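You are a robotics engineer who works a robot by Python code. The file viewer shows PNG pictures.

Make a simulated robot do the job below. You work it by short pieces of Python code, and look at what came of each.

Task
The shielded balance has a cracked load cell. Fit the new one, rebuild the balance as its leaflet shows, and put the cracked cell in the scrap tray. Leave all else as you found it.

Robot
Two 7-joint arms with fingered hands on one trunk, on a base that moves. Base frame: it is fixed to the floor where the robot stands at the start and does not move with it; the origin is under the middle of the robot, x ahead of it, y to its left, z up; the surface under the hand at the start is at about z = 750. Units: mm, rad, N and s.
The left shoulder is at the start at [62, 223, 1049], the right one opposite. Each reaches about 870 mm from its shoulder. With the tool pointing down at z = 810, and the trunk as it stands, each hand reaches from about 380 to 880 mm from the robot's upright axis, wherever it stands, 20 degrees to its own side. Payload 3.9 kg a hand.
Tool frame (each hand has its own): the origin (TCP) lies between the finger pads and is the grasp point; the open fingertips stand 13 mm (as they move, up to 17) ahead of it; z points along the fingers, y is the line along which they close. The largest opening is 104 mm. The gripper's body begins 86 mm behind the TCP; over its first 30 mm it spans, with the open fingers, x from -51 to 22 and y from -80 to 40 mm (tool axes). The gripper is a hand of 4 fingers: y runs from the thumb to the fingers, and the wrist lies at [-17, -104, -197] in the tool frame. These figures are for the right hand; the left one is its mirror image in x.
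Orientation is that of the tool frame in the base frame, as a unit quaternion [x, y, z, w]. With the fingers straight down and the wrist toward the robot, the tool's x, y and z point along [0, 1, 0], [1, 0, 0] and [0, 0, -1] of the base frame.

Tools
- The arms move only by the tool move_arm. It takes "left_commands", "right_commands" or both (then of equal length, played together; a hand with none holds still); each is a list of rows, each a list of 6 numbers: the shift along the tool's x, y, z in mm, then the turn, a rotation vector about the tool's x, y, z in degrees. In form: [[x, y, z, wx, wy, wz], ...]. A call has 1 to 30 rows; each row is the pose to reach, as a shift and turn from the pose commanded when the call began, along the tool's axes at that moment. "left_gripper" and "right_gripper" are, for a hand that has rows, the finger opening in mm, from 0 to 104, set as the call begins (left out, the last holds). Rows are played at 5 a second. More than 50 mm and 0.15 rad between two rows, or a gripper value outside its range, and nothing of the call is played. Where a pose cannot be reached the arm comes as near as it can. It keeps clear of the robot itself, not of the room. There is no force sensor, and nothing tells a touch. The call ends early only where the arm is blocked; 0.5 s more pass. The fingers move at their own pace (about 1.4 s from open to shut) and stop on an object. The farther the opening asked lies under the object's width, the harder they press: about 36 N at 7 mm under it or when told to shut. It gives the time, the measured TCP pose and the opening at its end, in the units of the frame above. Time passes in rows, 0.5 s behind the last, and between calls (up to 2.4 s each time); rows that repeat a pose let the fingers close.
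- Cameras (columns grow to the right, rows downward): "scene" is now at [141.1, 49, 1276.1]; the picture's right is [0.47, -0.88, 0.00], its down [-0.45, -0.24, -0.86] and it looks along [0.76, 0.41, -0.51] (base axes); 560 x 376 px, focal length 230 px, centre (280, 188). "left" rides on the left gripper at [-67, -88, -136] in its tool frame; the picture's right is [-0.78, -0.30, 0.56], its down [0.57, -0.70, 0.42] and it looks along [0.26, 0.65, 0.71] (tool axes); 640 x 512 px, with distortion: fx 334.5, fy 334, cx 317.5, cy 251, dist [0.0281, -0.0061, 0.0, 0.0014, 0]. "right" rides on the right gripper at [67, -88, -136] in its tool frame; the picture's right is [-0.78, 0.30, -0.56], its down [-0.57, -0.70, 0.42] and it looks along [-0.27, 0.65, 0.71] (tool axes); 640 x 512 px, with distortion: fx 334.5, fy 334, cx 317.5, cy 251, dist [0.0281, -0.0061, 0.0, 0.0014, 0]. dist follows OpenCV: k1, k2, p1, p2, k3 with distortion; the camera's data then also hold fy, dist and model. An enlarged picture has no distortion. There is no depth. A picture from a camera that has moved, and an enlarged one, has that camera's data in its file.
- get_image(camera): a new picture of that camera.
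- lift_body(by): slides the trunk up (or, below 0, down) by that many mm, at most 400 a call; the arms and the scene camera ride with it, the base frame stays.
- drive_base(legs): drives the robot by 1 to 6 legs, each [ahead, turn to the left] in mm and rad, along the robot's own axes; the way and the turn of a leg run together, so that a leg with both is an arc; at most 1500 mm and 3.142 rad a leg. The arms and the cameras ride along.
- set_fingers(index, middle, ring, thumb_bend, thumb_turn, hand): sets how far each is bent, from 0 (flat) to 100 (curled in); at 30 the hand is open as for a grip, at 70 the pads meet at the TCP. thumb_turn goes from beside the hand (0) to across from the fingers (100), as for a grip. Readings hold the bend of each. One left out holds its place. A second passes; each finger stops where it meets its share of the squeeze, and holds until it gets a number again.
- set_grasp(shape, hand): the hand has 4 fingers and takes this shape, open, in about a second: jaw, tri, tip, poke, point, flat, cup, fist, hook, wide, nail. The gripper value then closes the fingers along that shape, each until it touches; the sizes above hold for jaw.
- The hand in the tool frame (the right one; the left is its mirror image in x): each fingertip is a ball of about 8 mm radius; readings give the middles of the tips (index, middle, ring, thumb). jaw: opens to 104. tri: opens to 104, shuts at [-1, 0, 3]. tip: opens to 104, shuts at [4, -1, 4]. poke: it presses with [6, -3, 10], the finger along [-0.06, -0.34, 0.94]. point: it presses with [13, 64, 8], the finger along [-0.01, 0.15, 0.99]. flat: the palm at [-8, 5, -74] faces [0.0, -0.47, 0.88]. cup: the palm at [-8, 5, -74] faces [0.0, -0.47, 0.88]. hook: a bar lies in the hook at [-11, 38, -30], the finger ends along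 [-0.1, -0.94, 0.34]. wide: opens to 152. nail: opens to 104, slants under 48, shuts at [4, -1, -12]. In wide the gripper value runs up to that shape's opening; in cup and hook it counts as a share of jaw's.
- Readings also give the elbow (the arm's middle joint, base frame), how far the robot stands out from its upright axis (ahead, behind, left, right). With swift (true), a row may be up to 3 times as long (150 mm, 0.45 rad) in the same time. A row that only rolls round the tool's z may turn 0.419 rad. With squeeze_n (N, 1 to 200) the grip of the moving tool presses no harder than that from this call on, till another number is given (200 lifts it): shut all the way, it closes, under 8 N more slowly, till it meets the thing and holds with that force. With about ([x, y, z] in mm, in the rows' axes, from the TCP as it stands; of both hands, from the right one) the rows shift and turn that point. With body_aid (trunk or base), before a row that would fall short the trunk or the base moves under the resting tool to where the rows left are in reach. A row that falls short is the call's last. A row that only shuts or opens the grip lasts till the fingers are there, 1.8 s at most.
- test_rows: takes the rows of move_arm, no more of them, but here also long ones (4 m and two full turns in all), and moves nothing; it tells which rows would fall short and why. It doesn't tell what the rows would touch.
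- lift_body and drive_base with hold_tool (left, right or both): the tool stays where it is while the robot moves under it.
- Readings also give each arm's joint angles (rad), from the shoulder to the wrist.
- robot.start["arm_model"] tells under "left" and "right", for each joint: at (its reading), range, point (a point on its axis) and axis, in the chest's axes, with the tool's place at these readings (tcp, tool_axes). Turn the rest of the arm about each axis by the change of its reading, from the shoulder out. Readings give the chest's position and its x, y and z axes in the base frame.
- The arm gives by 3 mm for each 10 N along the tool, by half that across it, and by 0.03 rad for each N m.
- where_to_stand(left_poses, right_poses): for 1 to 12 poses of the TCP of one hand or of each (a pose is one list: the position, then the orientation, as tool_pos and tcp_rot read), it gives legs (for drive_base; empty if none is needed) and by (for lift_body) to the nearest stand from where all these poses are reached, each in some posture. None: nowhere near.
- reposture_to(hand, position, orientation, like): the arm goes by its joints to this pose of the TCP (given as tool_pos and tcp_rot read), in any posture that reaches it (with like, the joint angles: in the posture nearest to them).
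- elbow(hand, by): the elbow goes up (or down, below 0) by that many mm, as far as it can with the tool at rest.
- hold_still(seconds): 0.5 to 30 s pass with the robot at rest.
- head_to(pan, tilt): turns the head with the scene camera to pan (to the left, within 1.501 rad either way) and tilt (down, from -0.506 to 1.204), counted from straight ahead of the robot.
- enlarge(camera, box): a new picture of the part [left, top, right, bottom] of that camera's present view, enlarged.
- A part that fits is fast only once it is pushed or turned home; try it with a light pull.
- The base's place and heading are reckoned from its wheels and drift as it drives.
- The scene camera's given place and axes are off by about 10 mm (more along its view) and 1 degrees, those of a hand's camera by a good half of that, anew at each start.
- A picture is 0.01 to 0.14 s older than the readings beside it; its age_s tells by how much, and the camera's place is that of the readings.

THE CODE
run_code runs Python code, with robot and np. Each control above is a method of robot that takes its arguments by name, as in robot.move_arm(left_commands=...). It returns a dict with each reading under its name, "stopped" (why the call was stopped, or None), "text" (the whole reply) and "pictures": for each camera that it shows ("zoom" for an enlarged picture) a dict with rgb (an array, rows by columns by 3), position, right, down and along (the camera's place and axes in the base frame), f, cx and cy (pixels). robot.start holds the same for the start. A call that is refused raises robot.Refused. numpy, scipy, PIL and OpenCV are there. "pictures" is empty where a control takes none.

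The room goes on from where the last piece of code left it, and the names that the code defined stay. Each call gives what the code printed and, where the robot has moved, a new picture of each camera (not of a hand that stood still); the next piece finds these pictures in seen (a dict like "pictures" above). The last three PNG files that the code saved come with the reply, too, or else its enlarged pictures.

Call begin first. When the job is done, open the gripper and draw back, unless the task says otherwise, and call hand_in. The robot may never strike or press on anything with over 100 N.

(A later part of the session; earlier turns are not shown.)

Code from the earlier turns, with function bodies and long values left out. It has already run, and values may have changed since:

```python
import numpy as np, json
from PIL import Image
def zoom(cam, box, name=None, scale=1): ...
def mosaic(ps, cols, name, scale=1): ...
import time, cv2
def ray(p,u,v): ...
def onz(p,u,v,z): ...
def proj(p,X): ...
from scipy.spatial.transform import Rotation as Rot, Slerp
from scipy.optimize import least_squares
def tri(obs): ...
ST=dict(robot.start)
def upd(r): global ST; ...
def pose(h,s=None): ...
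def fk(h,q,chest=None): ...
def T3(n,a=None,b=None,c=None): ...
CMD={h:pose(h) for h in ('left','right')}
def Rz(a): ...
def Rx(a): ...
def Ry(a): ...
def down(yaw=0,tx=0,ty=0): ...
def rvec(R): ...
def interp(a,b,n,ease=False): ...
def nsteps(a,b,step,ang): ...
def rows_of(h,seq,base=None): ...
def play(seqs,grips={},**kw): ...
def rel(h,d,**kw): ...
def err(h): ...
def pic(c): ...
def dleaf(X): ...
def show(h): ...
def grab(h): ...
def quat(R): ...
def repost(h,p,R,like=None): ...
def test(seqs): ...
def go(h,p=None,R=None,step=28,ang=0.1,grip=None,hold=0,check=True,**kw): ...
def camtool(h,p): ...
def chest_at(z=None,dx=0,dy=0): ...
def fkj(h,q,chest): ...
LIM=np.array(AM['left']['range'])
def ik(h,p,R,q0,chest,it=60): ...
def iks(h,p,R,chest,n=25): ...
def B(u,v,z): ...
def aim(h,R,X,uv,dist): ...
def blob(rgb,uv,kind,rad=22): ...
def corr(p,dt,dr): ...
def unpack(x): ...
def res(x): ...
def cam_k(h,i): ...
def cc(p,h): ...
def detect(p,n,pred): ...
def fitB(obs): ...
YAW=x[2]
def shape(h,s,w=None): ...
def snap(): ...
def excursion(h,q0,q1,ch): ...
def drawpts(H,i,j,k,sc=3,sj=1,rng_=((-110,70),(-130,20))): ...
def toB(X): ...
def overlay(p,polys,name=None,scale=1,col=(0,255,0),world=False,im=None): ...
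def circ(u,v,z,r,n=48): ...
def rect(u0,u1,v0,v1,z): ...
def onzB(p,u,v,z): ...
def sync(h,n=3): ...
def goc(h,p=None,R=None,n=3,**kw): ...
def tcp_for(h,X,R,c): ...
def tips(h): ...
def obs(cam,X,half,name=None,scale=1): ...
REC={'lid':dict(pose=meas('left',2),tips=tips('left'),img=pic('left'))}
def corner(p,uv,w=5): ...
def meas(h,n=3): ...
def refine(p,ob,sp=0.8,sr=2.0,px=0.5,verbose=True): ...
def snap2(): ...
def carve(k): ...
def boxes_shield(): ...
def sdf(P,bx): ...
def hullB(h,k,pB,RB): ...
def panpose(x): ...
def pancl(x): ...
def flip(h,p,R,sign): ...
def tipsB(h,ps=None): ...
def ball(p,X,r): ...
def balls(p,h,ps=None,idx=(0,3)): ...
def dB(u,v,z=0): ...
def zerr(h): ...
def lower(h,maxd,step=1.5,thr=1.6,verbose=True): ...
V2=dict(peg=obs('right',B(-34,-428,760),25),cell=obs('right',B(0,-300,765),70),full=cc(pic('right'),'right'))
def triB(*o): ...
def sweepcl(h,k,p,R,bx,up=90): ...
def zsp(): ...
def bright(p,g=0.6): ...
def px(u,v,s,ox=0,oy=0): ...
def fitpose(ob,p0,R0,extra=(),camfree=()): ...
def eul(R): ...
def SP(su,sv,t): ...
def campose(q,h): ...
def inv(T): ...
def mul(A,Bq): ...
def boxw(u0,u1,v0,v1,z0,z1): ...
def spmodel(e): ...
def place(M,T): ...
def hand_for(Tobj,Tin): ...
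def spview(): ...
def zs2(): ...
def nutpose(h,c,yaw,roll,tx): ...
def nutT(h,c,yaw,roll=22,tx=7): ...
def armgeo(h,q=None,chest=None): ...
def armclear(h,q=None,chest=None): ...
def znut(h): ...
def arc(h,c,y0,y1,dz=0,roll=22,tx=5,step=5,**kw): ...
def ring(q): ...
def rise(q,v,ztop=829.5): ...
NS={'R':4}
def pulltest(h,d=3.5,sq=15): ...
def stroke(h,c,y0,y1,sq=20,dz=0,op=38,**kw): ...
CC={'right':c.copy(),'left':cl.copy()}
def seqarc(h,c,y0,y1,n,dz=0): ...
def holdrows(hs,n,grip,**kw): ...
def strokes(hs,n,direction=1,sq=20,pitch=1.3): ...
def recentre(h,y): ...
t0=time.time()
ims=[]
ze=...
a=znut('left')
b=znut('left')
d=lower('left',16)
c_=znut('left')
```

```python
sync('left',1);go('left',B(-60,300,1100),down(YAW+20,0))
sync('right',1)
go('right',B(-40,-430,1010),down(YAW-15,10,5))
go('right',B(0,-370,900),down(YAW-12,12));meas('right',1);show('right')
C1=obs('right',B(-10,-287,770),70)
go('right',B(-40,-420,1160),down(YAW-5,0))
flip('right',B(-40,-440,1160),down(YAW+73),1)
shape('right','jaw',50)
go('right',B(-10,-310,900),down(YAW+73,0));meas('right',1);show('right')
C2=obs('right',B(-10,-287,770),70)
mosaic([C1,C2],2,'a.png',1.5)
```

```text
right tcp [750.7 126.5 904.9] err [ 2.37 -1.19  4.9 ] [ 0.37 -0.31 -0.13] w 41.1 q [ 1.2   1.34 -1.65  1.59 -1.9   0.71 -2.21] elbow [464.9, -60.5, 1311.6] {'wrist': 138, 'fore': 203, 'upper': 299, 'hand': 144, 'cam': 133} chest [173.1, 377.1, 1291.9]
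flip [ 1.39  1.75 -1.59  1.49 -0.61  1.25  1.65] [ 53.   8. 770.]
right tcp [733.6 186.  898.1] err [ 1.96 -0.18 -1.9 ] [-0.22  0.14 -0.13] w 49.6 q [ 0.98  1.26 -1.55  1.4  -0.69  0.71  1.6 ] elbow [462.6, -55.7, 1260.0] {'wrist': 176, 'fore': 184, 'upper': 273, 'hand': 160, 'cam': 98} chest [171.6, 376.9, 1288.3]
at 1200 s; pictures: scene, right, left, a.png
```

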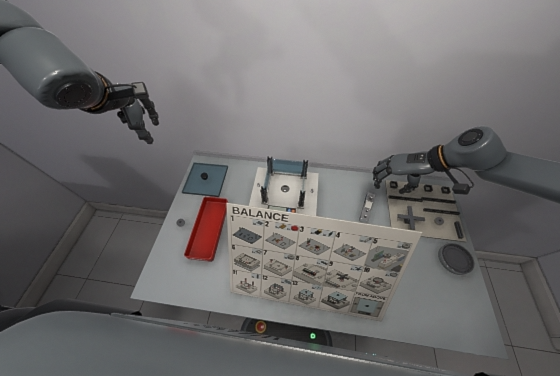

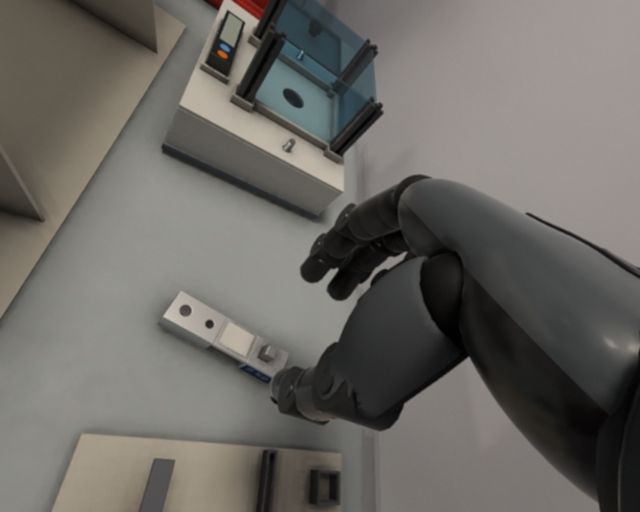

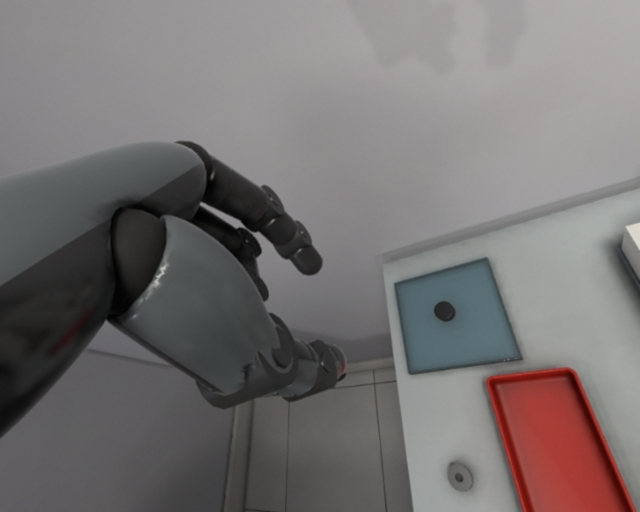

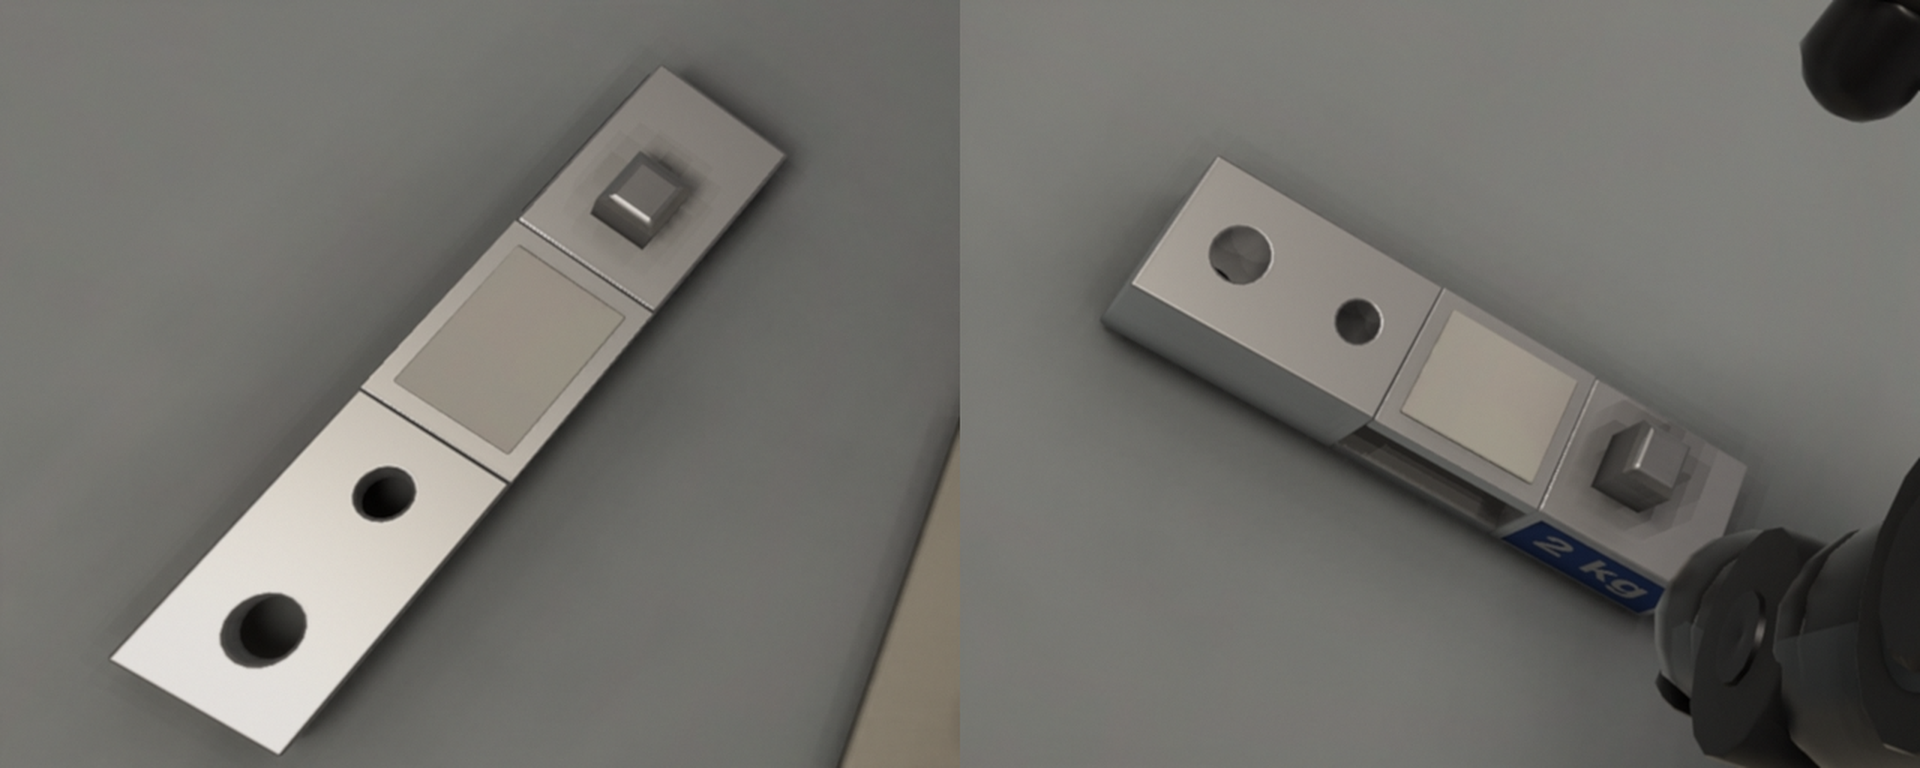

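```python
L=lambda i,s,z=0:(lambda e:(e[i],s*e[0],-z*e[7]))
o1=[(L(1,1),661,67),(L(1,-1),785,156),(L(2,1),518,221),(L(2,-1),654,311),(L(3,1),361,389),(L(3,-1),508,483),(L(4,1),110,659),(L(4,-1),279,754),(L(5,0),384,494),(L(6,0),263,630),((-5,5,0),591,212),((-5,-5,0),645,247)]
o2=[(L(1,1),1747,467),(L(2,1),1597,379),(L(2,-1),1540,512),(L(3,1),1443,289),(L(3,-1),1372,419),(L(4,1),1219,157),(L(4,-1),1132,284),(L(5,0),1359,321),(L(6,0),1241,255),(L(4,-1,1),1101,320),(L(3,-1,1),1333,445),((-5,-5,0),1592,485),((5,-5,0),1640,512)]
p,R,e=fitpose([(C1,X,px(u,v,1.5)) for X,u,v in o1]+[(C2,X,px(u,v,1.5,960)) for X,u,v in o2],B(25,-298,772),Rz(YAW-16),extra=(12.5,17,-17,-49,-94,-59,-81,22),camfree=(C2,))
print(toB(p),eul(R));CELL0=(p,R);CD=e
print('holes',np.linalg.norm(onz(C1,*px(221,636,1.5),p[2])-onz(C1,*px(306,624,1.5),p[2])),np.linalg.norm(onz(C1,*px(352,497,1.5),p[2])-onz(C1,*px(416,490,1.5),p[2])))
```

```text
res [0.7 0.2 1.2 0.4 0.3 0.2 0.5 0.4 0.3 0.6 0.1 1.4 0.4 0.3 1.7 0.3 1.2 0.3 0.2 0.6 0.3 0.6 0.3 2.4 2.5] extra [ 12.41  20.6  -12.07 -43.86 -86.73 -53.66 -75.34  20.42   0.24   0.62  -0.07]
[  23.03 -297.06  776.52] [-16.37  -0.28  -0.31]
holes 9.666191989017117 7.887200397880586
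at 1200 s; pictures: none, as the robot has not moved
```

```python
def fitpose(ob,p0,R0,extra=(),camfree=(),prior=None,verbose=True):
    ne=len(extra)
    def f(x):
        R=R0@Rot.from_rotvec(x[3:6]*0.01).as_matrix();p=p0+x[:3];e=x[6:6+ne];c=x[6+ne:].reshape(-1,3);r=[]
        for q,X,uv in ob:
            X=X(e) if callable(X) else X;sh=0
            for k,cq in enumerate(camfree):
                if cq is q: sh=c[k]
            r.append(proj(q,p+R@np.array(X,float)+sh)[0]-uv)
        return np.r_[np.ravel(r),c.ravel()/1.0,prior(p,R,e) if prior else []]
    s=least_squares(f,np.r_[np.zeros(6),extra,np.zeros(3*len(camfree))],loss='soft_l1')
    x=s.x
    if verbose: print('res',np.abs(f(x)[:2*len(ob)]).reshape(-1,2).max(1).round(1),'extra',x[6:])
    return p0+x[:3],R0@Rot.from_rotvec(x[3:6]*0.01).as_matrix(),x[6:6+ne]
p,R,e=fitpose([(C1,X,px(u,v,1.5)) for X,u,v in o1]+[(C2,X,px(u,v,1.5,960)) for X,u,v in o2],B(25,-298,772),Rz(YAW-16),extra=(12.5,17,-17,-49,-94,-59,-81,22),camfree=(C2,),prior=lambda p,R,e:np.r_[(p[2]-e[7]-750)*5,R[2,:2]*500])
print(toB(p),eul(R));CELL0=(p,Rz(YAW+eul(R)[0]));CD=e
def cellmodel(e=None):
    e=CD if e is None else e
    return boxw(e[4],e[1],-e[0],e[0],0,-e[7])+boxw(-5,5,-5,5,0,10)+[circ(e[5],0,0,4),circ(e[6],0,0,5)]
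shape('right','tri',46);print(tips('right'))
CG_R=down(90);CG=(np.array([-59,0,-10.5])-CG_R@np.array([0,-0.5,3]),CG_R)
T=mul(CELL0,CG)
goc('right',T[0]+[0,0,35],T[1],step=15);show('right')
q=zsp();Image.fromarray(overlay(bright(q),place(cellmodel(),CELL0),scale=1.3,world=True)).save('a.png')
```

```text
res [0.8 0.4 1.2 0.5 0.3 0.2 0.3 0.5 0.3 0.6 0.3 0.9 0.5 0.3 1.4 0.3 1.3 0.4 0.1 0.6 0.2 0.3 0.6 2.4 2.2] extra [ 12.63  21.08 -12.26 -44.65 -88.3  -54.65 -76.73  21.01   1.19   2.15   0.4 ]
[  24.18 -297.07  771.02] [-16.31  -0.03  -0.01]
[[10.0, 31.0, 4.8], [-11.4, 30.7, 3.8], [-29.5, -6.8, -53.4], [-0.6, -32.1, 2.5]]
right tcp [706.2 213.  798.8] err [ 0.09 -0.45  0.28] [-0.01 -0.11  0.09] w 46.7 q [ 0.82  1.07 -1.55  1.28 -0.67  0.59  1.46] elbow [464.9, -35.3, 1197.4] {'wrist': 126, 'fore': 128, 'upper': 225, 'hand': 134, 'cam': 82} chest [171.8, 377.0, 1288.3]
at 1207 s; pictures: scene, right, a.png
```

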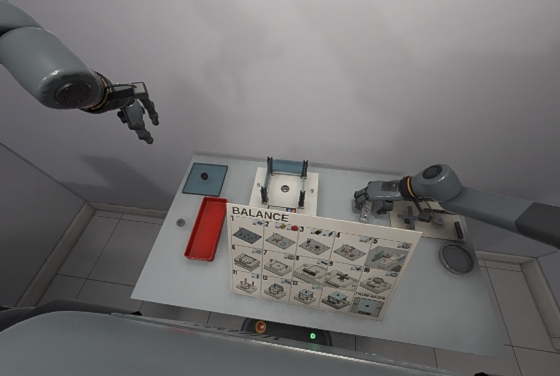

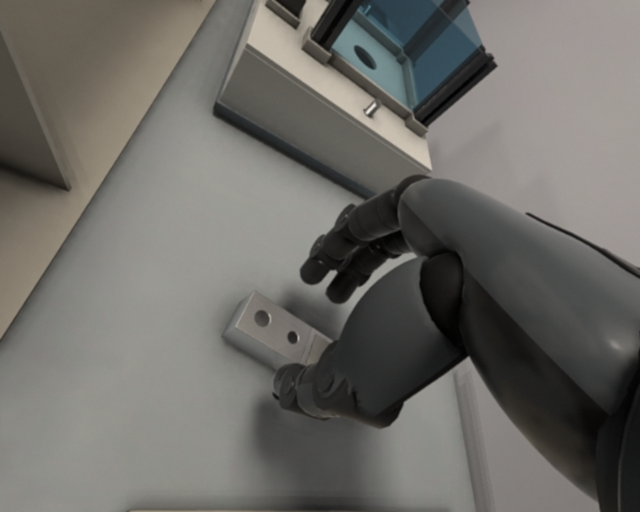

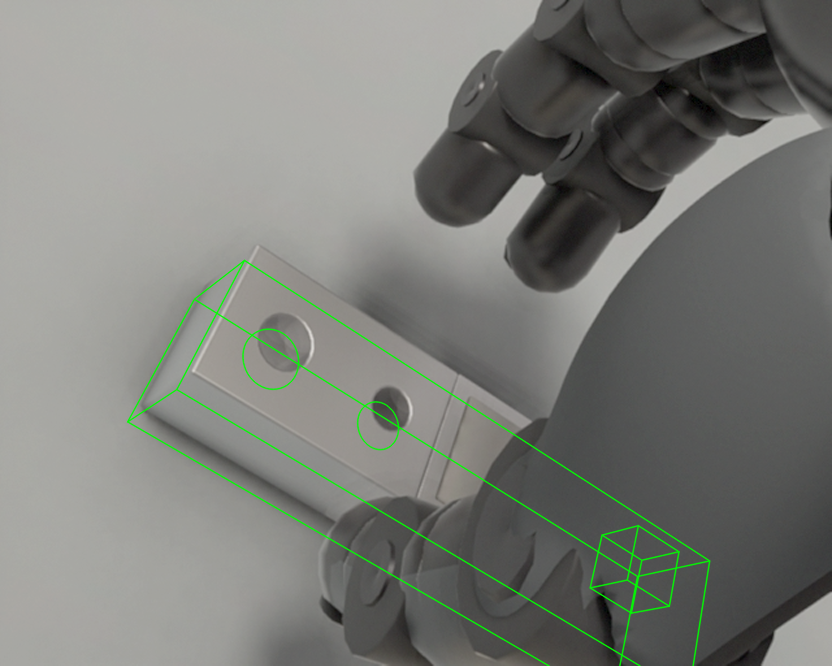

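```python
C3=q
o3=[(L(4,1),259,246),(L(4,-1),194,371),(L(3,1),458,373),(L(5,0),391,408),(L(6,0),285,342),(L(4,-1,1),141,405)]
o4=[(L(1,1),936,562),(L(1,-1),1046,596),(L(2,1),873,706),(L(2,-1),989,735),(L(3,1),811,851),(L(3,-1),931,875),(L(5,0),853,908)]
OB=[(C1,X,px(u,v,1.5)) for X,u,v in o1]+[(C2,X,px(u,v,1.5,960)) for X,u,v in o2]+[(C3,X,px(u,v,1.3)) for X,u,v in o3]+[(V2['cell'],X,px(u,v,1,640,512)) for X,u,v in o4]
p,R,e=fitpose(OB,B(25,-298,772),Rz(YAW-16),extra=(12.5,17,-17,-49,-94,-59,-81,22),camfree=(C1,C2,C3,V2['cell']))
print(toB(p),eul(R))
F=cc(pic('right'),'right');z=cc(zoom('right',[190,0,450,208]),'right')
im=overlay(bright(z),boxw(-108,78,-108,108,815,760)+boxw(-110,80,-110,110,760,750)+[circ(0,-90,829.5,3)],scale=1.5)
z2=cc(zoom('right',[210,280,310,380]),'right')
mosaic([im,cv2.resize(bright(z2)['rgb'],None,fx=1.5,fy=1.5)],2,'a.png')
```

```text
res [1.  0.4 0.8 0.9 0.4 0.2 0.5 0.2 0.4 0.5 0.2 1.2 0.1 0.1 1.9 0.4 1.1 0.3 0.2 0.6 0.2 0.5 1.  2.3 2.2 0.9 1.1 1.4 0.2 0.2 0.9 1.  0.9 0.8 0.4 0.6 0.7 0.8] extra [ 12.51  20.95 -12.28 -44.31 -87.56 -54.15 -76.09  21.48  -0.71  -0.95  -0.05   0.09   0.57   0.01   0.06   1.87  -0.17   0.47  -0.95   0.21]
[  24.45 -296.23  773.66] [-16.38  -0.37   0.16]
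at 1207 s; pictures: a.png
```

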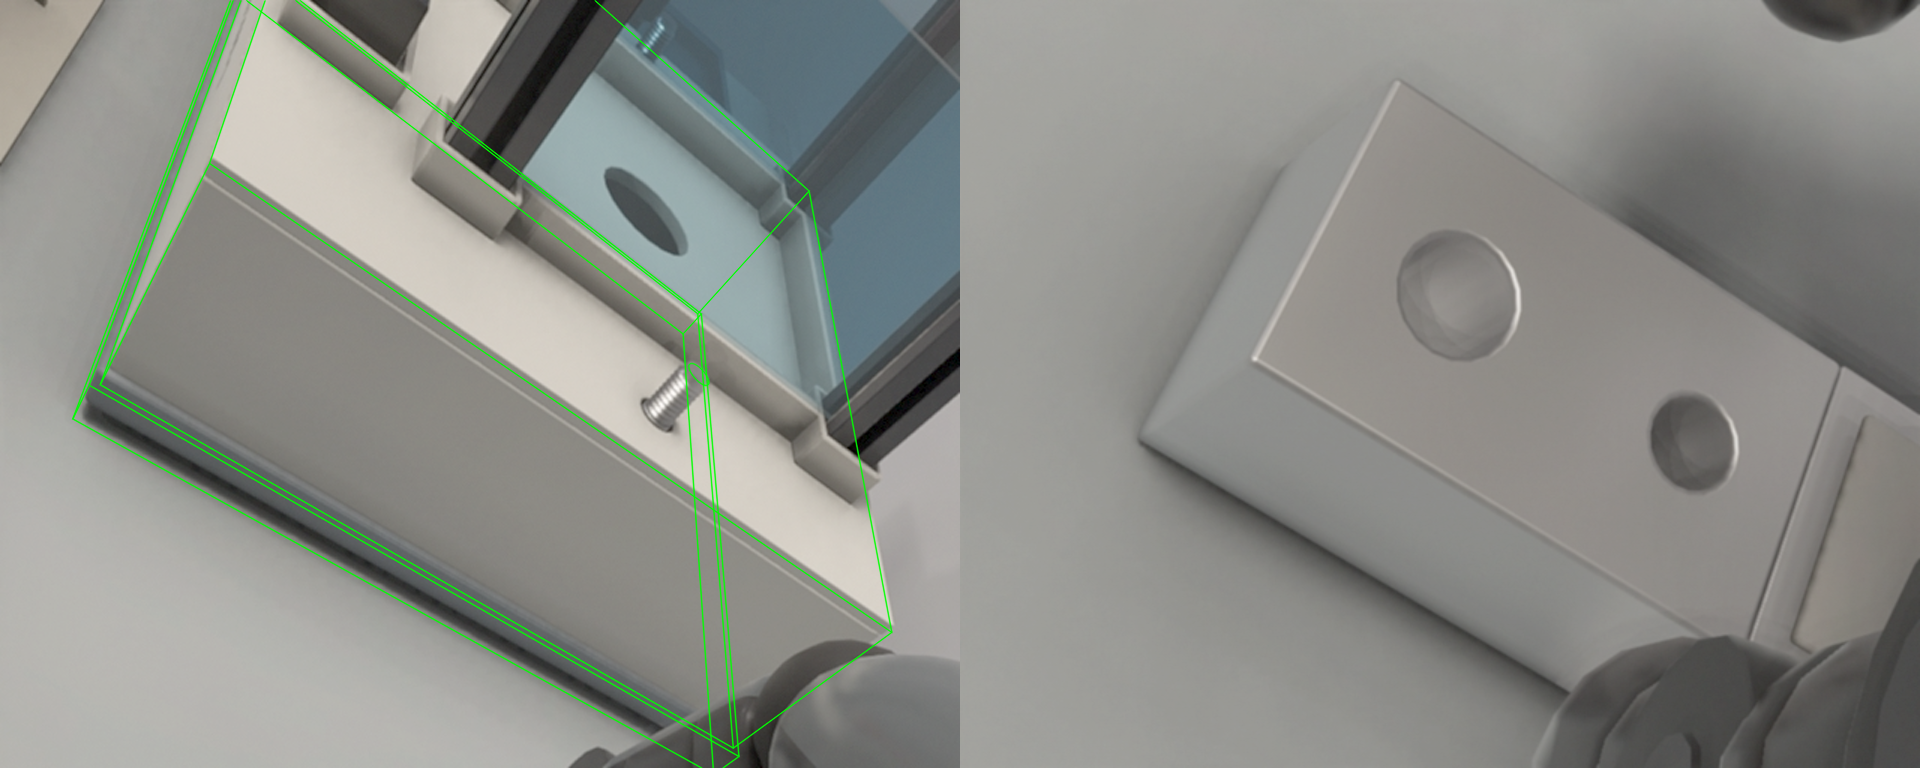

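```python
CELL0=(p+dB(0,0.8),Rz(YAW+eul(R)[0]));CD=e
T=mul(CELL0,CG)
goc('right',T[0]+[0,0,-1],T[1],step=8);show('right')
def zc(): return cc(zoom('right',[220,255,380,383]),'right')
a=zc()
go('right',grip=5,hold=5,squeeze_n=25,check=False);print(ST['right_width'],tips('right'));b=zc()
rel('right',(0,0,25),step=5);c_=zc();print(ST['right_width'],tips('right'))
mosaic([overlay(bright(a),place(cellmodel(),CELL0),world=True),bright(b),bright(c_)],3,'a.png')
```

```text
right tcp [705.5 215.4 764.5] err [-0.7   0.21 -0.66] [-0.55  0.28  0.16] w 46.7 q [ 0.77  0.98 -1.54  1.16 -0.64  0.58  1.41] elbow [470.0, -21.3, 1177.9] {'wrist': 131, 'fore': 119, 'upper': 199, 'hand': 139, 'cam': 96} chest [171.9, 377.1, 1288.3]
19.1 [[7.9, 18.0, 4.3], [-11.7, 18.1, 3.6], [-29.9, -5.8, -63.3], [0.2, -18.8, 2.0]]
19.1 [[7.9, 18.0, 4.3], [-11.7, 18.1, 3.6], [-30.8, -5.2, -63.4], [-0.3, -19.3, 1.7]]
at 1213 s; pictures: scene, right, a.png
```

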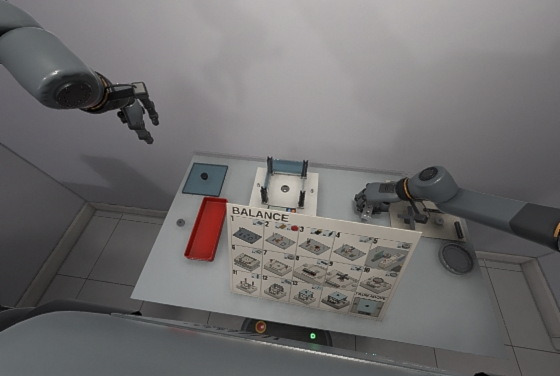

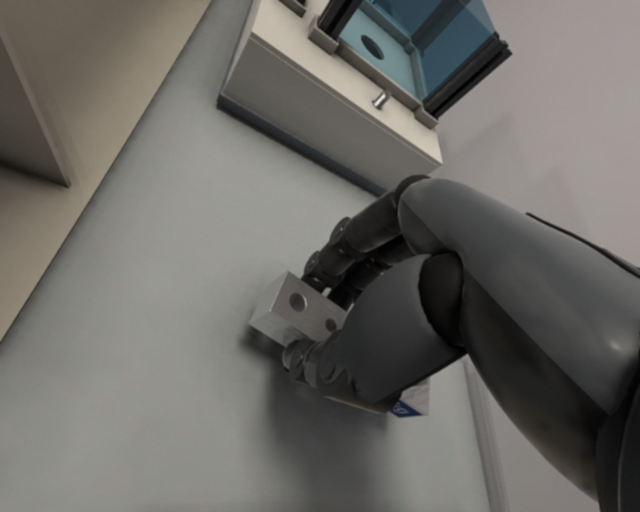

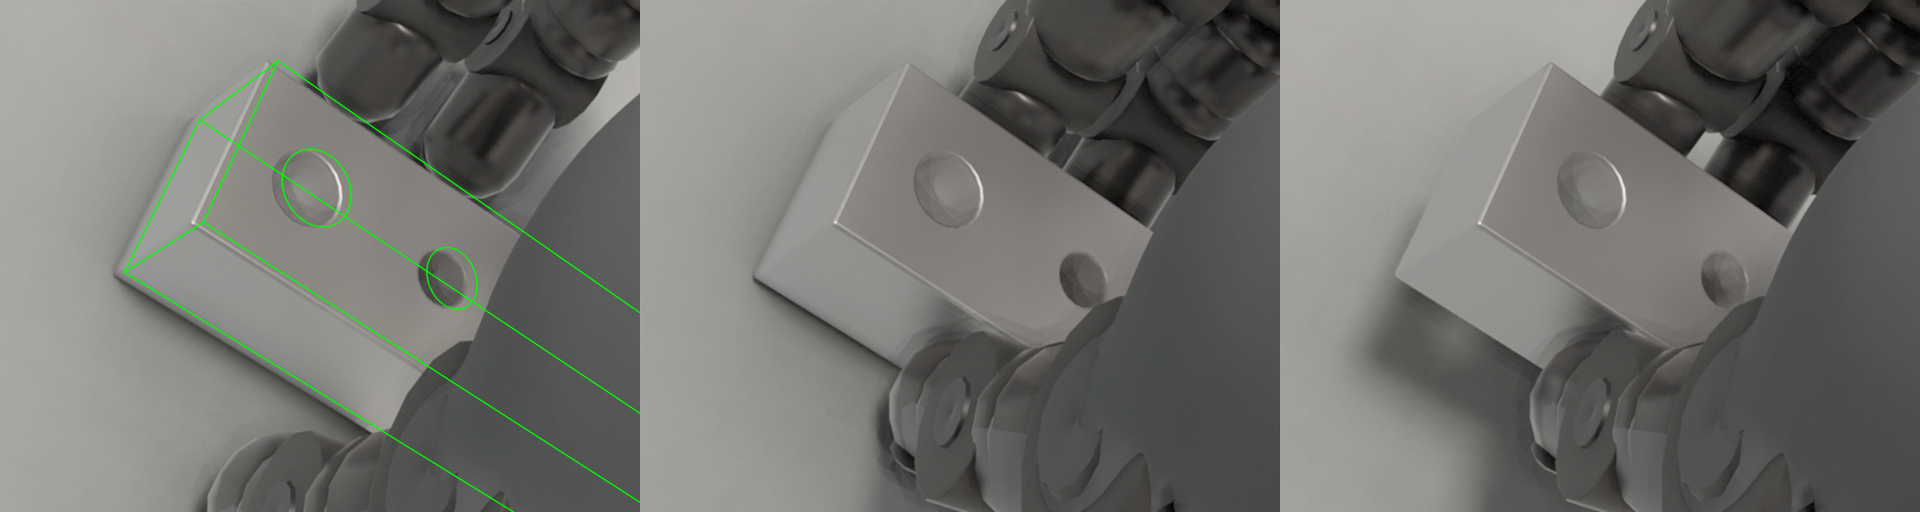

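```python
z0=T[0][2]-1
rel('right',(0,0,90),step=15)
go('right',B(-60,-440,880),step=20);show('right')
go('right',B(-260,-440,880),step=20);show('right')
goc('right',B(-260,-440,z0+8),step=15);show('right')
d=lower('right',14);rel('right',(0,0,max(0,d-0.5)),check=False)
go('right',grip=46,hold=5,check=False)
REC['cell_park']=dict(pose=meas('right',3),z=zc())
rel('right',(0,0,30),step=6);rel('right',(0,0,130));show('right')
```

```text
right tcp [697.5  53.1 878.6] err [ 0.9   1.72 -1.4 ] [-0.43  0.38 -0.3 ] w 19.1 q [ 0.76  1.43 -1.46  1.33 -0.53  0.86  1.26] elbow [412.2, -92.3, 1263.0] {'wrist': 225, 'fore': 251, 'upper': 299, 'hand': 188, 'cam': 184} chest [172.0, 376.7, 1288.3]
right tcp [497.5  29.4 881.7] err [-0.37  0.53  1.7 ] [-0.55  0.28 -0.41] w 19.1 q [ 0.34  1.93 -1.47  1.99 -0.21  0.56  0.77] elbow [305.3, -116.9, 1366.1] {'wrist': 204, 'fore': 254, 'upper': 331, 'hand': 141, 'cam': 224} chest [171.5, 377.0, 1288.3]
right tcp [497.1  27.8 773. ] err [-0.77 -1.07 -0.16] [-0.35 -0.08  0.28] w 19.1 q [ 0.31  1.58 -1.53  1.7  -0.12  0.5   0.59] elbow [332.1, -120.0, 1272.5] {'wrist': 192, 'fore': 229, 'upper': 327, 'hand': 139, 'cam': 200} chest [172.4, 376.8, 1293.0]
lower [(771.7, 0.2), (770.2, -0.1), (768.7, -0.5), (767.2, 0.6), (765.7, -0.2), (764.2, 0.4), (762.7, 1.0), (761.2, 2.6)] xy err [ 0.36 -0.23]
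right tcp [495.7  31.2 922.5] err [-2.17  2.33 -0.72] [ 0.11 -0.01  0.16] w 45.5 q [ 0.37  2.04 -1.46  2.07 -0.2   0.61  0.78] elbow [294.7, -107.5, 1398.7] {'wrist': 219, 'fore': 264, 'upper': 334, 'hand': 145, 'cam': 236} chest [171.9, 378.2, 1293.9]
at 1236 s; pictures: scene, right, 1584_zoom.png
```

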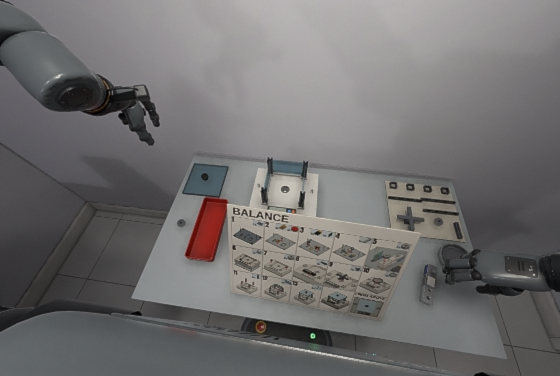

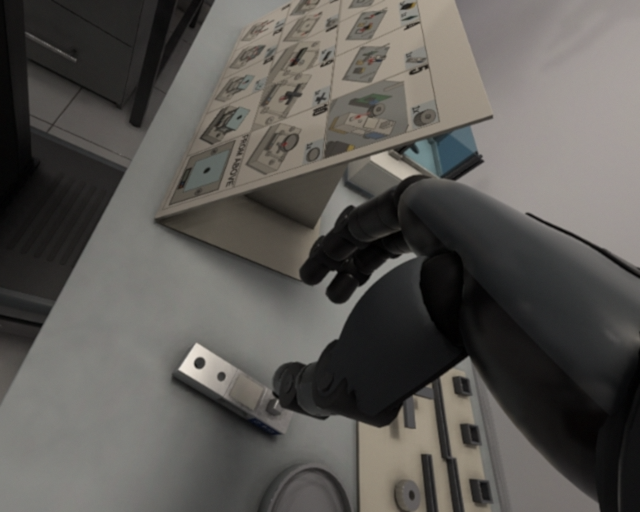

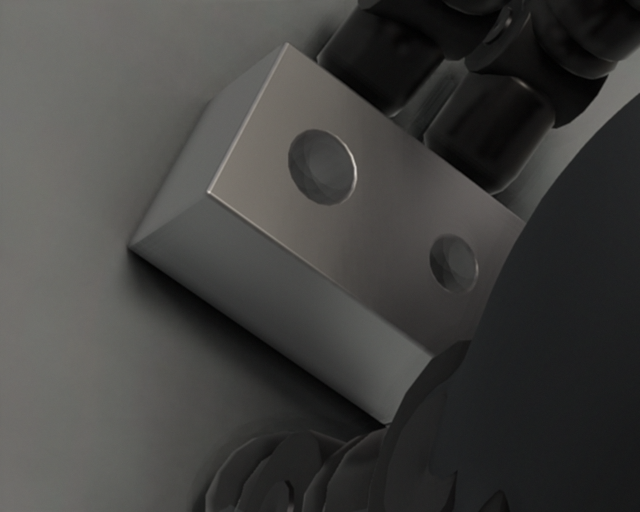

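```python
def flatR(h,phi=12,spin=0):
    s=1 if h=='right' else -1
    f=Rx(s*phi)@np.array([0,0,-1.]);n=Rx(s*phi)@np.array([0,s,0.])
    y=0.8829*f-0.4695*n;z=0.4695*f+0.8829*n;x=np.cross(y,z)
    return Rz(s*spin)@np.array([x,y,z]).T
print(flatR('right'),flatR('left'))
for h in ('right','left'):
    go(h,grip=60,squeeze_n=200,check=False)
    upd(robot.set_grasp(shape='flat',hand=h));upd(robot.hold_still(seconds=1.5))
    print(h,ST[h+'_bend'],tips(h));print((np.array(tips(h))@flatR(h).T))
ch=chest_at()
for h,s in (('right',-1),('left',1)):
    R=flatR(h);T=np.array(tips(h));c=(T[0]+T[2])/2
    for nm,X in (('pick',(-12,s*116,803)),('up',(-12,s*116,885)),('park',(13,s*116-243,791))):
        p=B(*(np.array(X)-R@c));Q=iks(h,p,Rz(YAW)@R,ch,16);Q=[q for q in Q if q[5]>0 and q[2]<0]
        print(h,nm,toB(p),[(q.round(1).tolist(),int(min(armclear(h,q,ch).values()))) for q in Q[:3]])
```

```text
[[ 1.    0.    0.  ]
 [ 0.   -0.28  0.96]
 [ 0.   -0.96 -0.28]] [[-1.    0.    0.  ]
 [ 0.    0.28 -0.96]
 [ 0.   -0.96 -0.28]]
right [0.0, 0.0, 0.0, 33.0, 1.0] [[17.2, 95.2, -23.7], [-11.0, 106.7, -19.1], [-39.1, 97.3, -23.8], [41.3, 56.0, -46.1]]
[[ 17.2  -49.03 -84.97]
 [-11.   -47.77 -97.3 ]
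 [-39.1  -49.7  -86.97]
 [ 41.3  -59.75 -41.12]]
left [0.0, 0.0, 0.0, 33.0, 0.0] [[-16.6, 95.2, -24.7], [10.8, 105.8, -17.8], [38.4, 96.4, -23.5], [-41.8, 56.1, -46.8]]
[[ 16.6   49.99 -84.7 ]
 [-10.8   46.28 -96.79]
 [-38.4   49.16 -86.18]
 [ 41.8   60.45 -41.02]]
right pick [ -1.05 -66.64 888.97] [([0.9, 0.8, -1.4, 1.3, -1.1, 0.8, -1.4], 80), ([1.1, 0.8, -1.8, 1.3, -0.7, 0.6, -1.5], 101), ([1.0, 0.8, -1.6, 1.3, -0.9, 0.7, -1.4], 95)]
right up [ -1.05 -66.64 970.97] [([0.5, 0.5, -0.5, 1.4, -1.9, 1.4, -1.2], 31), ([1.3, 1.0, -1.8, 1.5, -0.7, 0.6, -1.4], 137), ([0.4, 0.4, -0.3, 1.4, -2.1, 1.5, -1.2], 4)]
right park [  23.95 -309.64  876.97] [([1.4, 0.9, -2.5, 1.2, 0.3, 0.9, -2.5], 191), ([0.4, 0.7, -0.2, 0.9, -1.8, 1.5, -1.9], 122), ([0.8, 1.0, -1.4, 1.0, -0.7, 1.1, -2.0], 181)]
left pick [ -1.1   66.42 888.44] [([0.3, 0.6, -0.2, 1.3, -1.9, 1.4, -1.5], 137), ([0.7, 1.0, -1.2, 1.3, -1.1, 0.9, -1.6], 142), ([0.8, 1.1, -1.4, 1.3, -0.9, 0.8, -1.6], 142)]
left up [ -1.1   66.42 970.44] [([1.7, 1.1, -2.5, 1.7, 0.2, 0.6, -2.2], 134), ([0.8, 1.2, -1.1, 1.5, -1.1, 1.0, -1.4], 134), ([1.1, 1.2, -1.7, 1.5, -0.7, 0.8, -1.6], 134)]
left park [  23.9  -176.58  876.44] [([0.5, -0.0, -0.1, 1.0, -2.4, 1.3, -1.4], -42), ([0.6, 0.1, -0.3, 1.0, -2.3, 1.2, -1.3], -36), ([1.2, 0.5, -1.8, 1.0, -0.7, 0.6, -1.4], 94)]
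at 1243 s; pictures: scene, right, left
```

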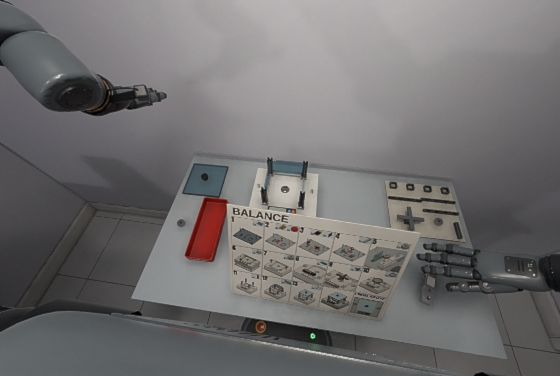

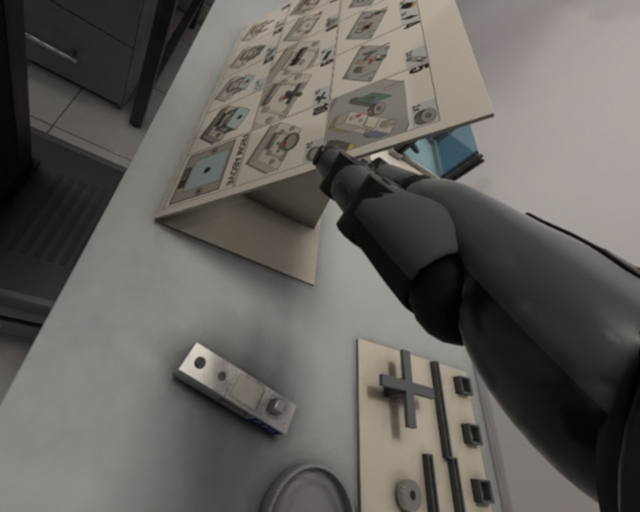

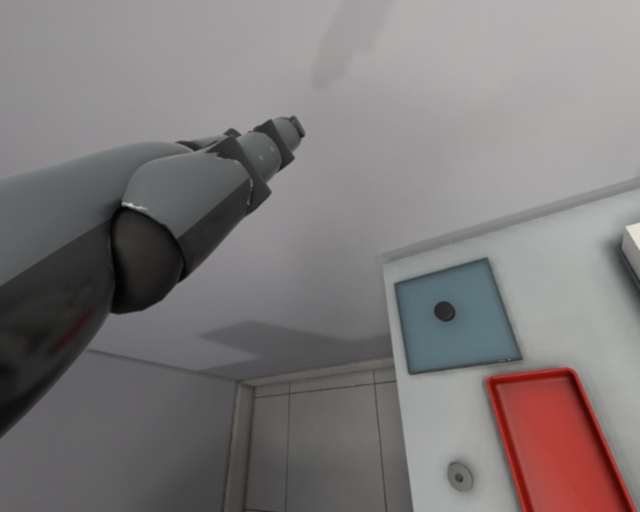

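```python
for h in ('right','left'):
    upd(robot.set_fingers(index=2,ring=2,middle=0,hand=h));print(h,ST[h+'_bend'],(np.array(tips(h))@flatR(h,8).T))
FR={h:flatR(h,8) for h in('right','left')}
FC={h:(np.array(tips(h))[0]+np.array(tips(h))[2])/2 for h in FR}
SG={'right':-1,'left':1}
def flatT(h,u,v,z): return B(*(np.array([u,v,z])-FR[h]@FC[h])),Rz(YAW)@FR[h]
sync('right',1);sync('left',1)
go('right',B(-200,-440,1130));
go('right',B(-60,-380,1130),down(YAW+60,-0));show('right')
T=flatT('right',-12,-260,1010)
ok,t=test({'right':interp(CMD['right'],T,25)});print(t[:300])
T2=flatT('left',-12,260,1010)
ok,t=test({'left':interp(CMD['left'],T2,25)});print(t[:300]);show('left')
```

```text
right [2.0, 0.0, 1.0, 33.0, 1.0] [[ 15.5  -52.95 -80.86]
 [-11.   -54.44 -93.73]
 [-37.5  -52.46 -82.43]
 [ 41.3  -62.47 -36.85]]
left [2.0, 0.0, 2.0, 33.0, 0.0] [[ 16.3   53.18 -81.2 ]
 [-10.8   52.92 -93.33]
 [-37.7   53.45 -81.64]
 [ 41.8   63.16 -36.71]]
right tcp [ 693.1  111.3 1131.1] err [3.26 0.3  1.1 ] [-0.27  0.41 -0.12] w 36.5 q [ 0.52  1.75 -0.64  1.74 -0.84  1.03  2.08] elbow [347.2, -111.2, 1346.7] {'wrist': 329, 'fore': 339, 'upper': 330, 'hand': 251, 'cam': 267} chest [173.9, 377.2, 1290.9]
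right hand would fall short: row 11, 12, 13, 14, 15, 16, 17, 18, 19, 20, 21, 22, 23, 24, 25 (row 11: joint 3, 7 at its end (1 is at the shoulder); short by 6.0 mm and 0.087 rad; another posture of the arm reaches the last pose; with body_aid the robot looks for a place from which the rows are in rea
every row is in reach
left fingertips at the last pose, as now bent (base frame): [[693.0, 755.0, 1008.0], [666.0, 753.0, 996.0], [639.0, 749.0, 1007.0], [718.0, 768.0, 1052.0]]
left tcp [ 611.1  789.7 1103. ] err [ 0.58  0.2  -0.68] [-0.17  0.07 -0.23] w 36.8 q [-0.08  2.43 -0.23  2.06 -1.51  0.5  -2.1 ] elbow [236.1, 804.1, 1501.5] {'wrist': 285, 'fore': 353, 'upper': 346, 'hand': 251, 'cam': 233} chest [173.9, 377.2, 1290.9]
at 1249 s; pictures: scene, right, left
```

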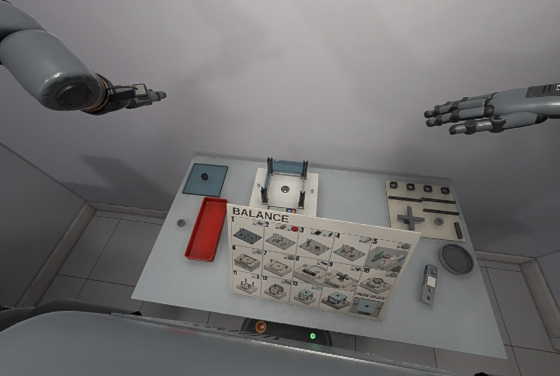

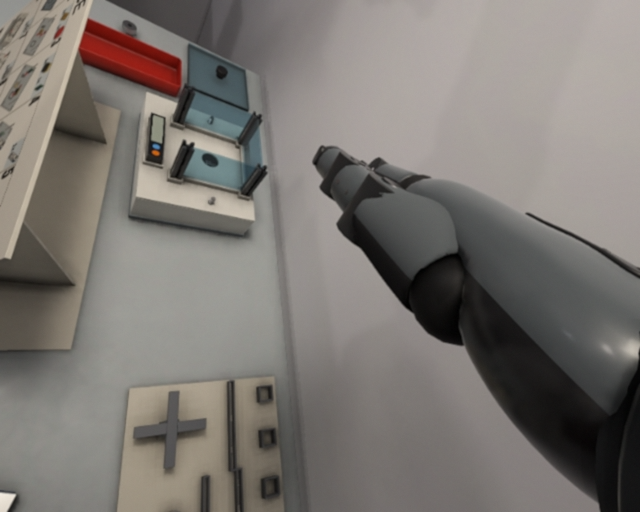

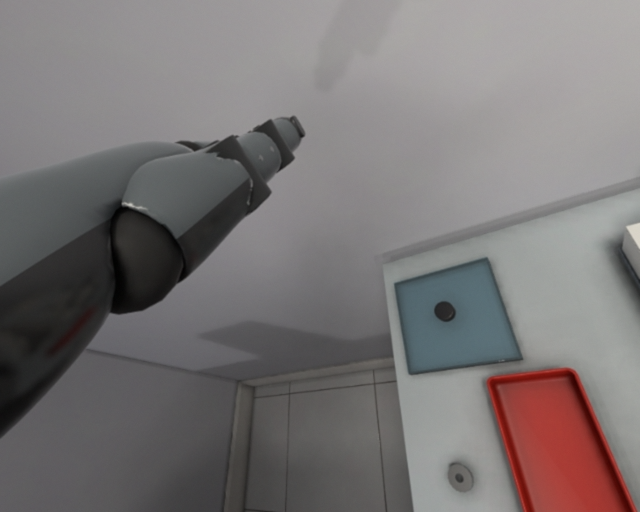

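```python
T=flatT('right',-60,-380,1050)
flip('right',*T,-1);show('right')
go('left',*flatT('left',-12,230,1000));show('left')
def go2(Ts,step=20,ang=0.1,hold=0,check=True,grips={},**kw):
    n=max(nsteps(CMD[h],Ts[h],step,ang) for h in Ts)
    seqs={h:interp(CMD[h],Ts[h],n,ease=n>3)+[Ts[h]]*hold for h in Ts}
    if check:
        ok,t=test(seqs)
        if not ok: raise RuntimeError(t)
    return play(seqs,grips,**kw)
def both(u,vc,z,half): return {h:flatT(h,u,vc+SG[h]*half,z) for h in SG}
go2(both(-12,0,950,150));show('right');show('left')
go2(both(-12,0,860,130));
for h in SG: sync(h,2)
go2(both(-12,0,803,130),step=10);show('right');show('left')
for h in SG: print(tipsB(h))
```

```text
flip [ 0.54  1.58 -0.64  1.64 -0.95  1.36 -1.48] [ 41.  11. 736.]
right tcp [ 695.7  166.  1131.3] err [ 0.86  1.39 -0.34] [-0.07 -0.05 -0.2 ] w 36.5 q [ 0.51  1.55 -0.59  1.63 -0.98  1.38 -1.46] elbow [377.3, -108.2, 1300.4] {'wrist': 309, 'fore': 315, 'upper': 322, 'hand': 216, 'cam': 330} chest [171.7, 377.4, 1292.1]
left tcp [ 686.9  672.2 1079.2] err [ 1.4   1.45 -2.22] [-0.02 -0.05 -0.13] w 36.8 q [-1.14  2.49  0.48  1.49 -0.08  0.97 -1.99] elbow [353.6, 819.4, 1419.5] {'wrist': 311, 'fore': 321, 'upper': 367, 'hand': 227, 'cam': 337} chest [171.7, 377.4, 1292.3]
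Traceback (most recent call last):
  File "code84", line 13, in <module>
    go2(both(-12,0,950,150));show('right');show('left')
    ~~~^^^^^^^^^^^^^^^^^^^^^
  File "code84", line 10, in go2
    if not ok: raise RuntimeError(t)
               ^^^^^^^^^^^^^^^^^^^^^
RuntimeError: left hand would fall short: row 7, 8, 9, 10, 11, 12, 13 (row 7: joint 1, 2 at its end (1 is at the shoulder); short by 7.0 mm and 0.0 rad; another posture of the arm reaches the last pose; with body_aid the robot looks for a place from which the rows are in reach)
left fingertips at the last pose, as now bent (base frame): [[705.0, 646.0, 948.0], [678.0, 644.0, 935.0], [652.0, 639.0, 946.0], [730.0, 659.0, 992.0]]
right fingertips at the last pose, as now bent (base frame): [[739.0, 348.0, 951.0], [712.0, 344.0, 939.0], [685.0, 342.0, 950.0], [764.0, 341.0, 995.0]]
at 1257 s; pictures: scene, right, left
```

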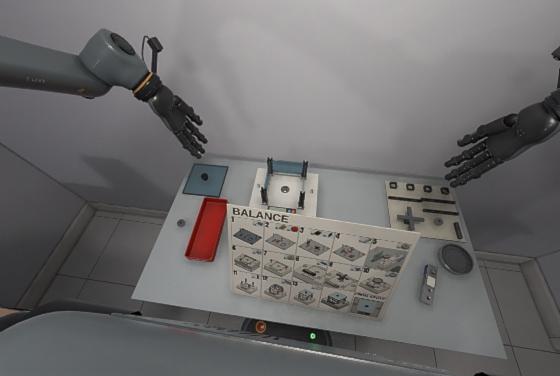

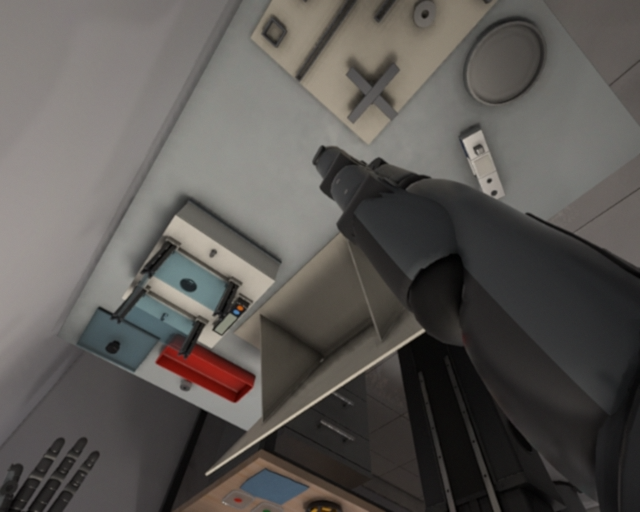

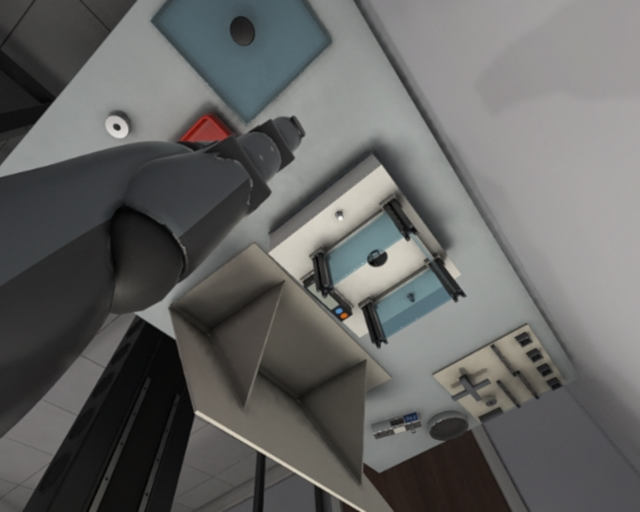

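```python
def ik_q3(h,p,R,q3,seed):
    ch=chest_at()
    f=lambda q:np.r_[fkj(h,q,ch)[0]-p,rvec(R@fkj(h,q,ch)[1].T)*300,(q[2]-q3)*30]
    s=least_squares(f,np.clip(seed,LIM[:,0]+.02,LIM[:,1]-.02),bounds=(LIM[:,0]+.01,LIM[:,1]-.01));assert np.abs(s.fun[:6]).max()<1,s.fun
    return s.x
def pathclear(h,q0,q1): return min(min(armclear(h,q0+(q1-q0)*s).values()) for s in np.linspace(0,1,12))
def posture(h,T,q3,seed):
    q=ik_q3(h,*T,q3,seed);q0=np.array(ST[h+'_joint angles']);ex=excursion(h,q0,q,chest_at());cl=pathclear(h,q0,q);print(h,'posture',q,np.round(ex),cl)
    assert ex[0]<130 and ex[2]<800 and cl>60
    repost(h,*T,like=q);show(h)
posture('left',flatT('left',-30,190,1010),-1.7,[1.2,1.3,-1.7,1.5,-0.7,0.8,-1.6])
posture('right',flatT('right',-30,-220,1010),-1.7,[1.2,1.3,-1.7,1.5,-0.7,0.8,-1.6])
go2(both(-12,0,950,150));show('right');show('left')
go2(both(-12,0,860,130));
for h in SG: sync(h,2)
go2(both(-12,0,803,130),step=10);show('right');show('left')
for h in SG: print(tipsB(h))
```

```text
left posture [ 1.37  1.56 -1.7   1.7  -0.74  1.02 -1.52] [198.   0. 686.] 201.0
Traceback (most recent call last):
  File "code85", line 12, in <module>
    posture('left',flatT('left',-30,190,1010),-1.7,[1.2,1.3,-1.7,1.5,-0.7,0.8,-1.6])
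    ~~~~~~~^^^^^^^^^^^^^^^^^^^^^^^^^^^^^^^^^^^^^^^^^^^^^^^^^^^^^^^^^^^^^^^^^^^^^^^^^
  File "code85", line 10, in posture
    assert ex[0]<130 and ex[2]<800 and cl>60
           ^^^^^^^^^^^^^^^^^^^^^^^^^^^^^^^^^
AssertionError
at 1257 s; pictures: none, as the robot has not moved
```

```python
def swivel(h,q3,T=None,step=0.45):
    T=T or CMD[h]
    while True:
        q0=np.array(ST[h+'_joint angles'])
        if abs(q0[2]-q3)<0.15: break
        t=q0[2]+np.clip(q3-q0[2],-step,step)
        q=ik_q3(h,*T,t,q0);ex=excursion(h,q0,q,chest_at());cl=pathclear(h,q0,q);print(h,q,np.round(ex),cl)
        assert ex[0]<80 and cl>40
        repost(h,*T,like=q)
        if abs(ST[h+'_joint angles'][2]-q0[2])<0.05: print('stuck');break
    show(h)
go('left',*flatT('left',-30,260,1020));show('left')
swivel('left',-1.7)
go('right',*flatT('right',-30,-260,1020))
swivel('right',-1.7)
```

```text
left tcp [ 664.7  700.4 1097.8] err [ 0.46  1.87 -3.62] [ 0.08 -0.23  0.  ] w 36.8 q [-1.04  2.38  0.43  1.52 -0.16  1.03 -1.98] elbow [323.4, 833.3, 1426.2] {'wrist': 335, 'fore': 349, 'upper': 367, 'hand': 246, 'cam': 352} chest [171.3, 377.5, 1292.3]
left [-0.85  2.56  0.11  1.6   0.13  1.01 -2.16] [  7.   1. 665.] 241.0
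Traceback (most recent call last):
  File "code86", line 14, in <module>
    swivel('left',-1.7)
    ~~~~~~^^^^^^^^^^^^^
  File "code86", line 8, in swivel
    q=ik_q3(h,*T,t,q0);ex=excursion(h,q0,q,chest_at());cl=pathclear(h,q0,q);print(h,q,np.round(ex),cl)
  File "code85", line 5, in ik_q3
    s=least_squares(f,np.clip(seed,LIM[:,0]+.02,LIM[:,1]-.02),bounds=(LIM[:,0]+.01,LIM[:,1]-.01));assert np.abs(s.fun[:6]).max()<1,s.fun
                                                                                                         ^^^^^^^^^^^^^^^^^^^^^^^^^
AssertionError: [-1.96  0.41  0.65 -0.09  1.01 -0.91 11.17]
at 1259 s; pictures: scene, left
```

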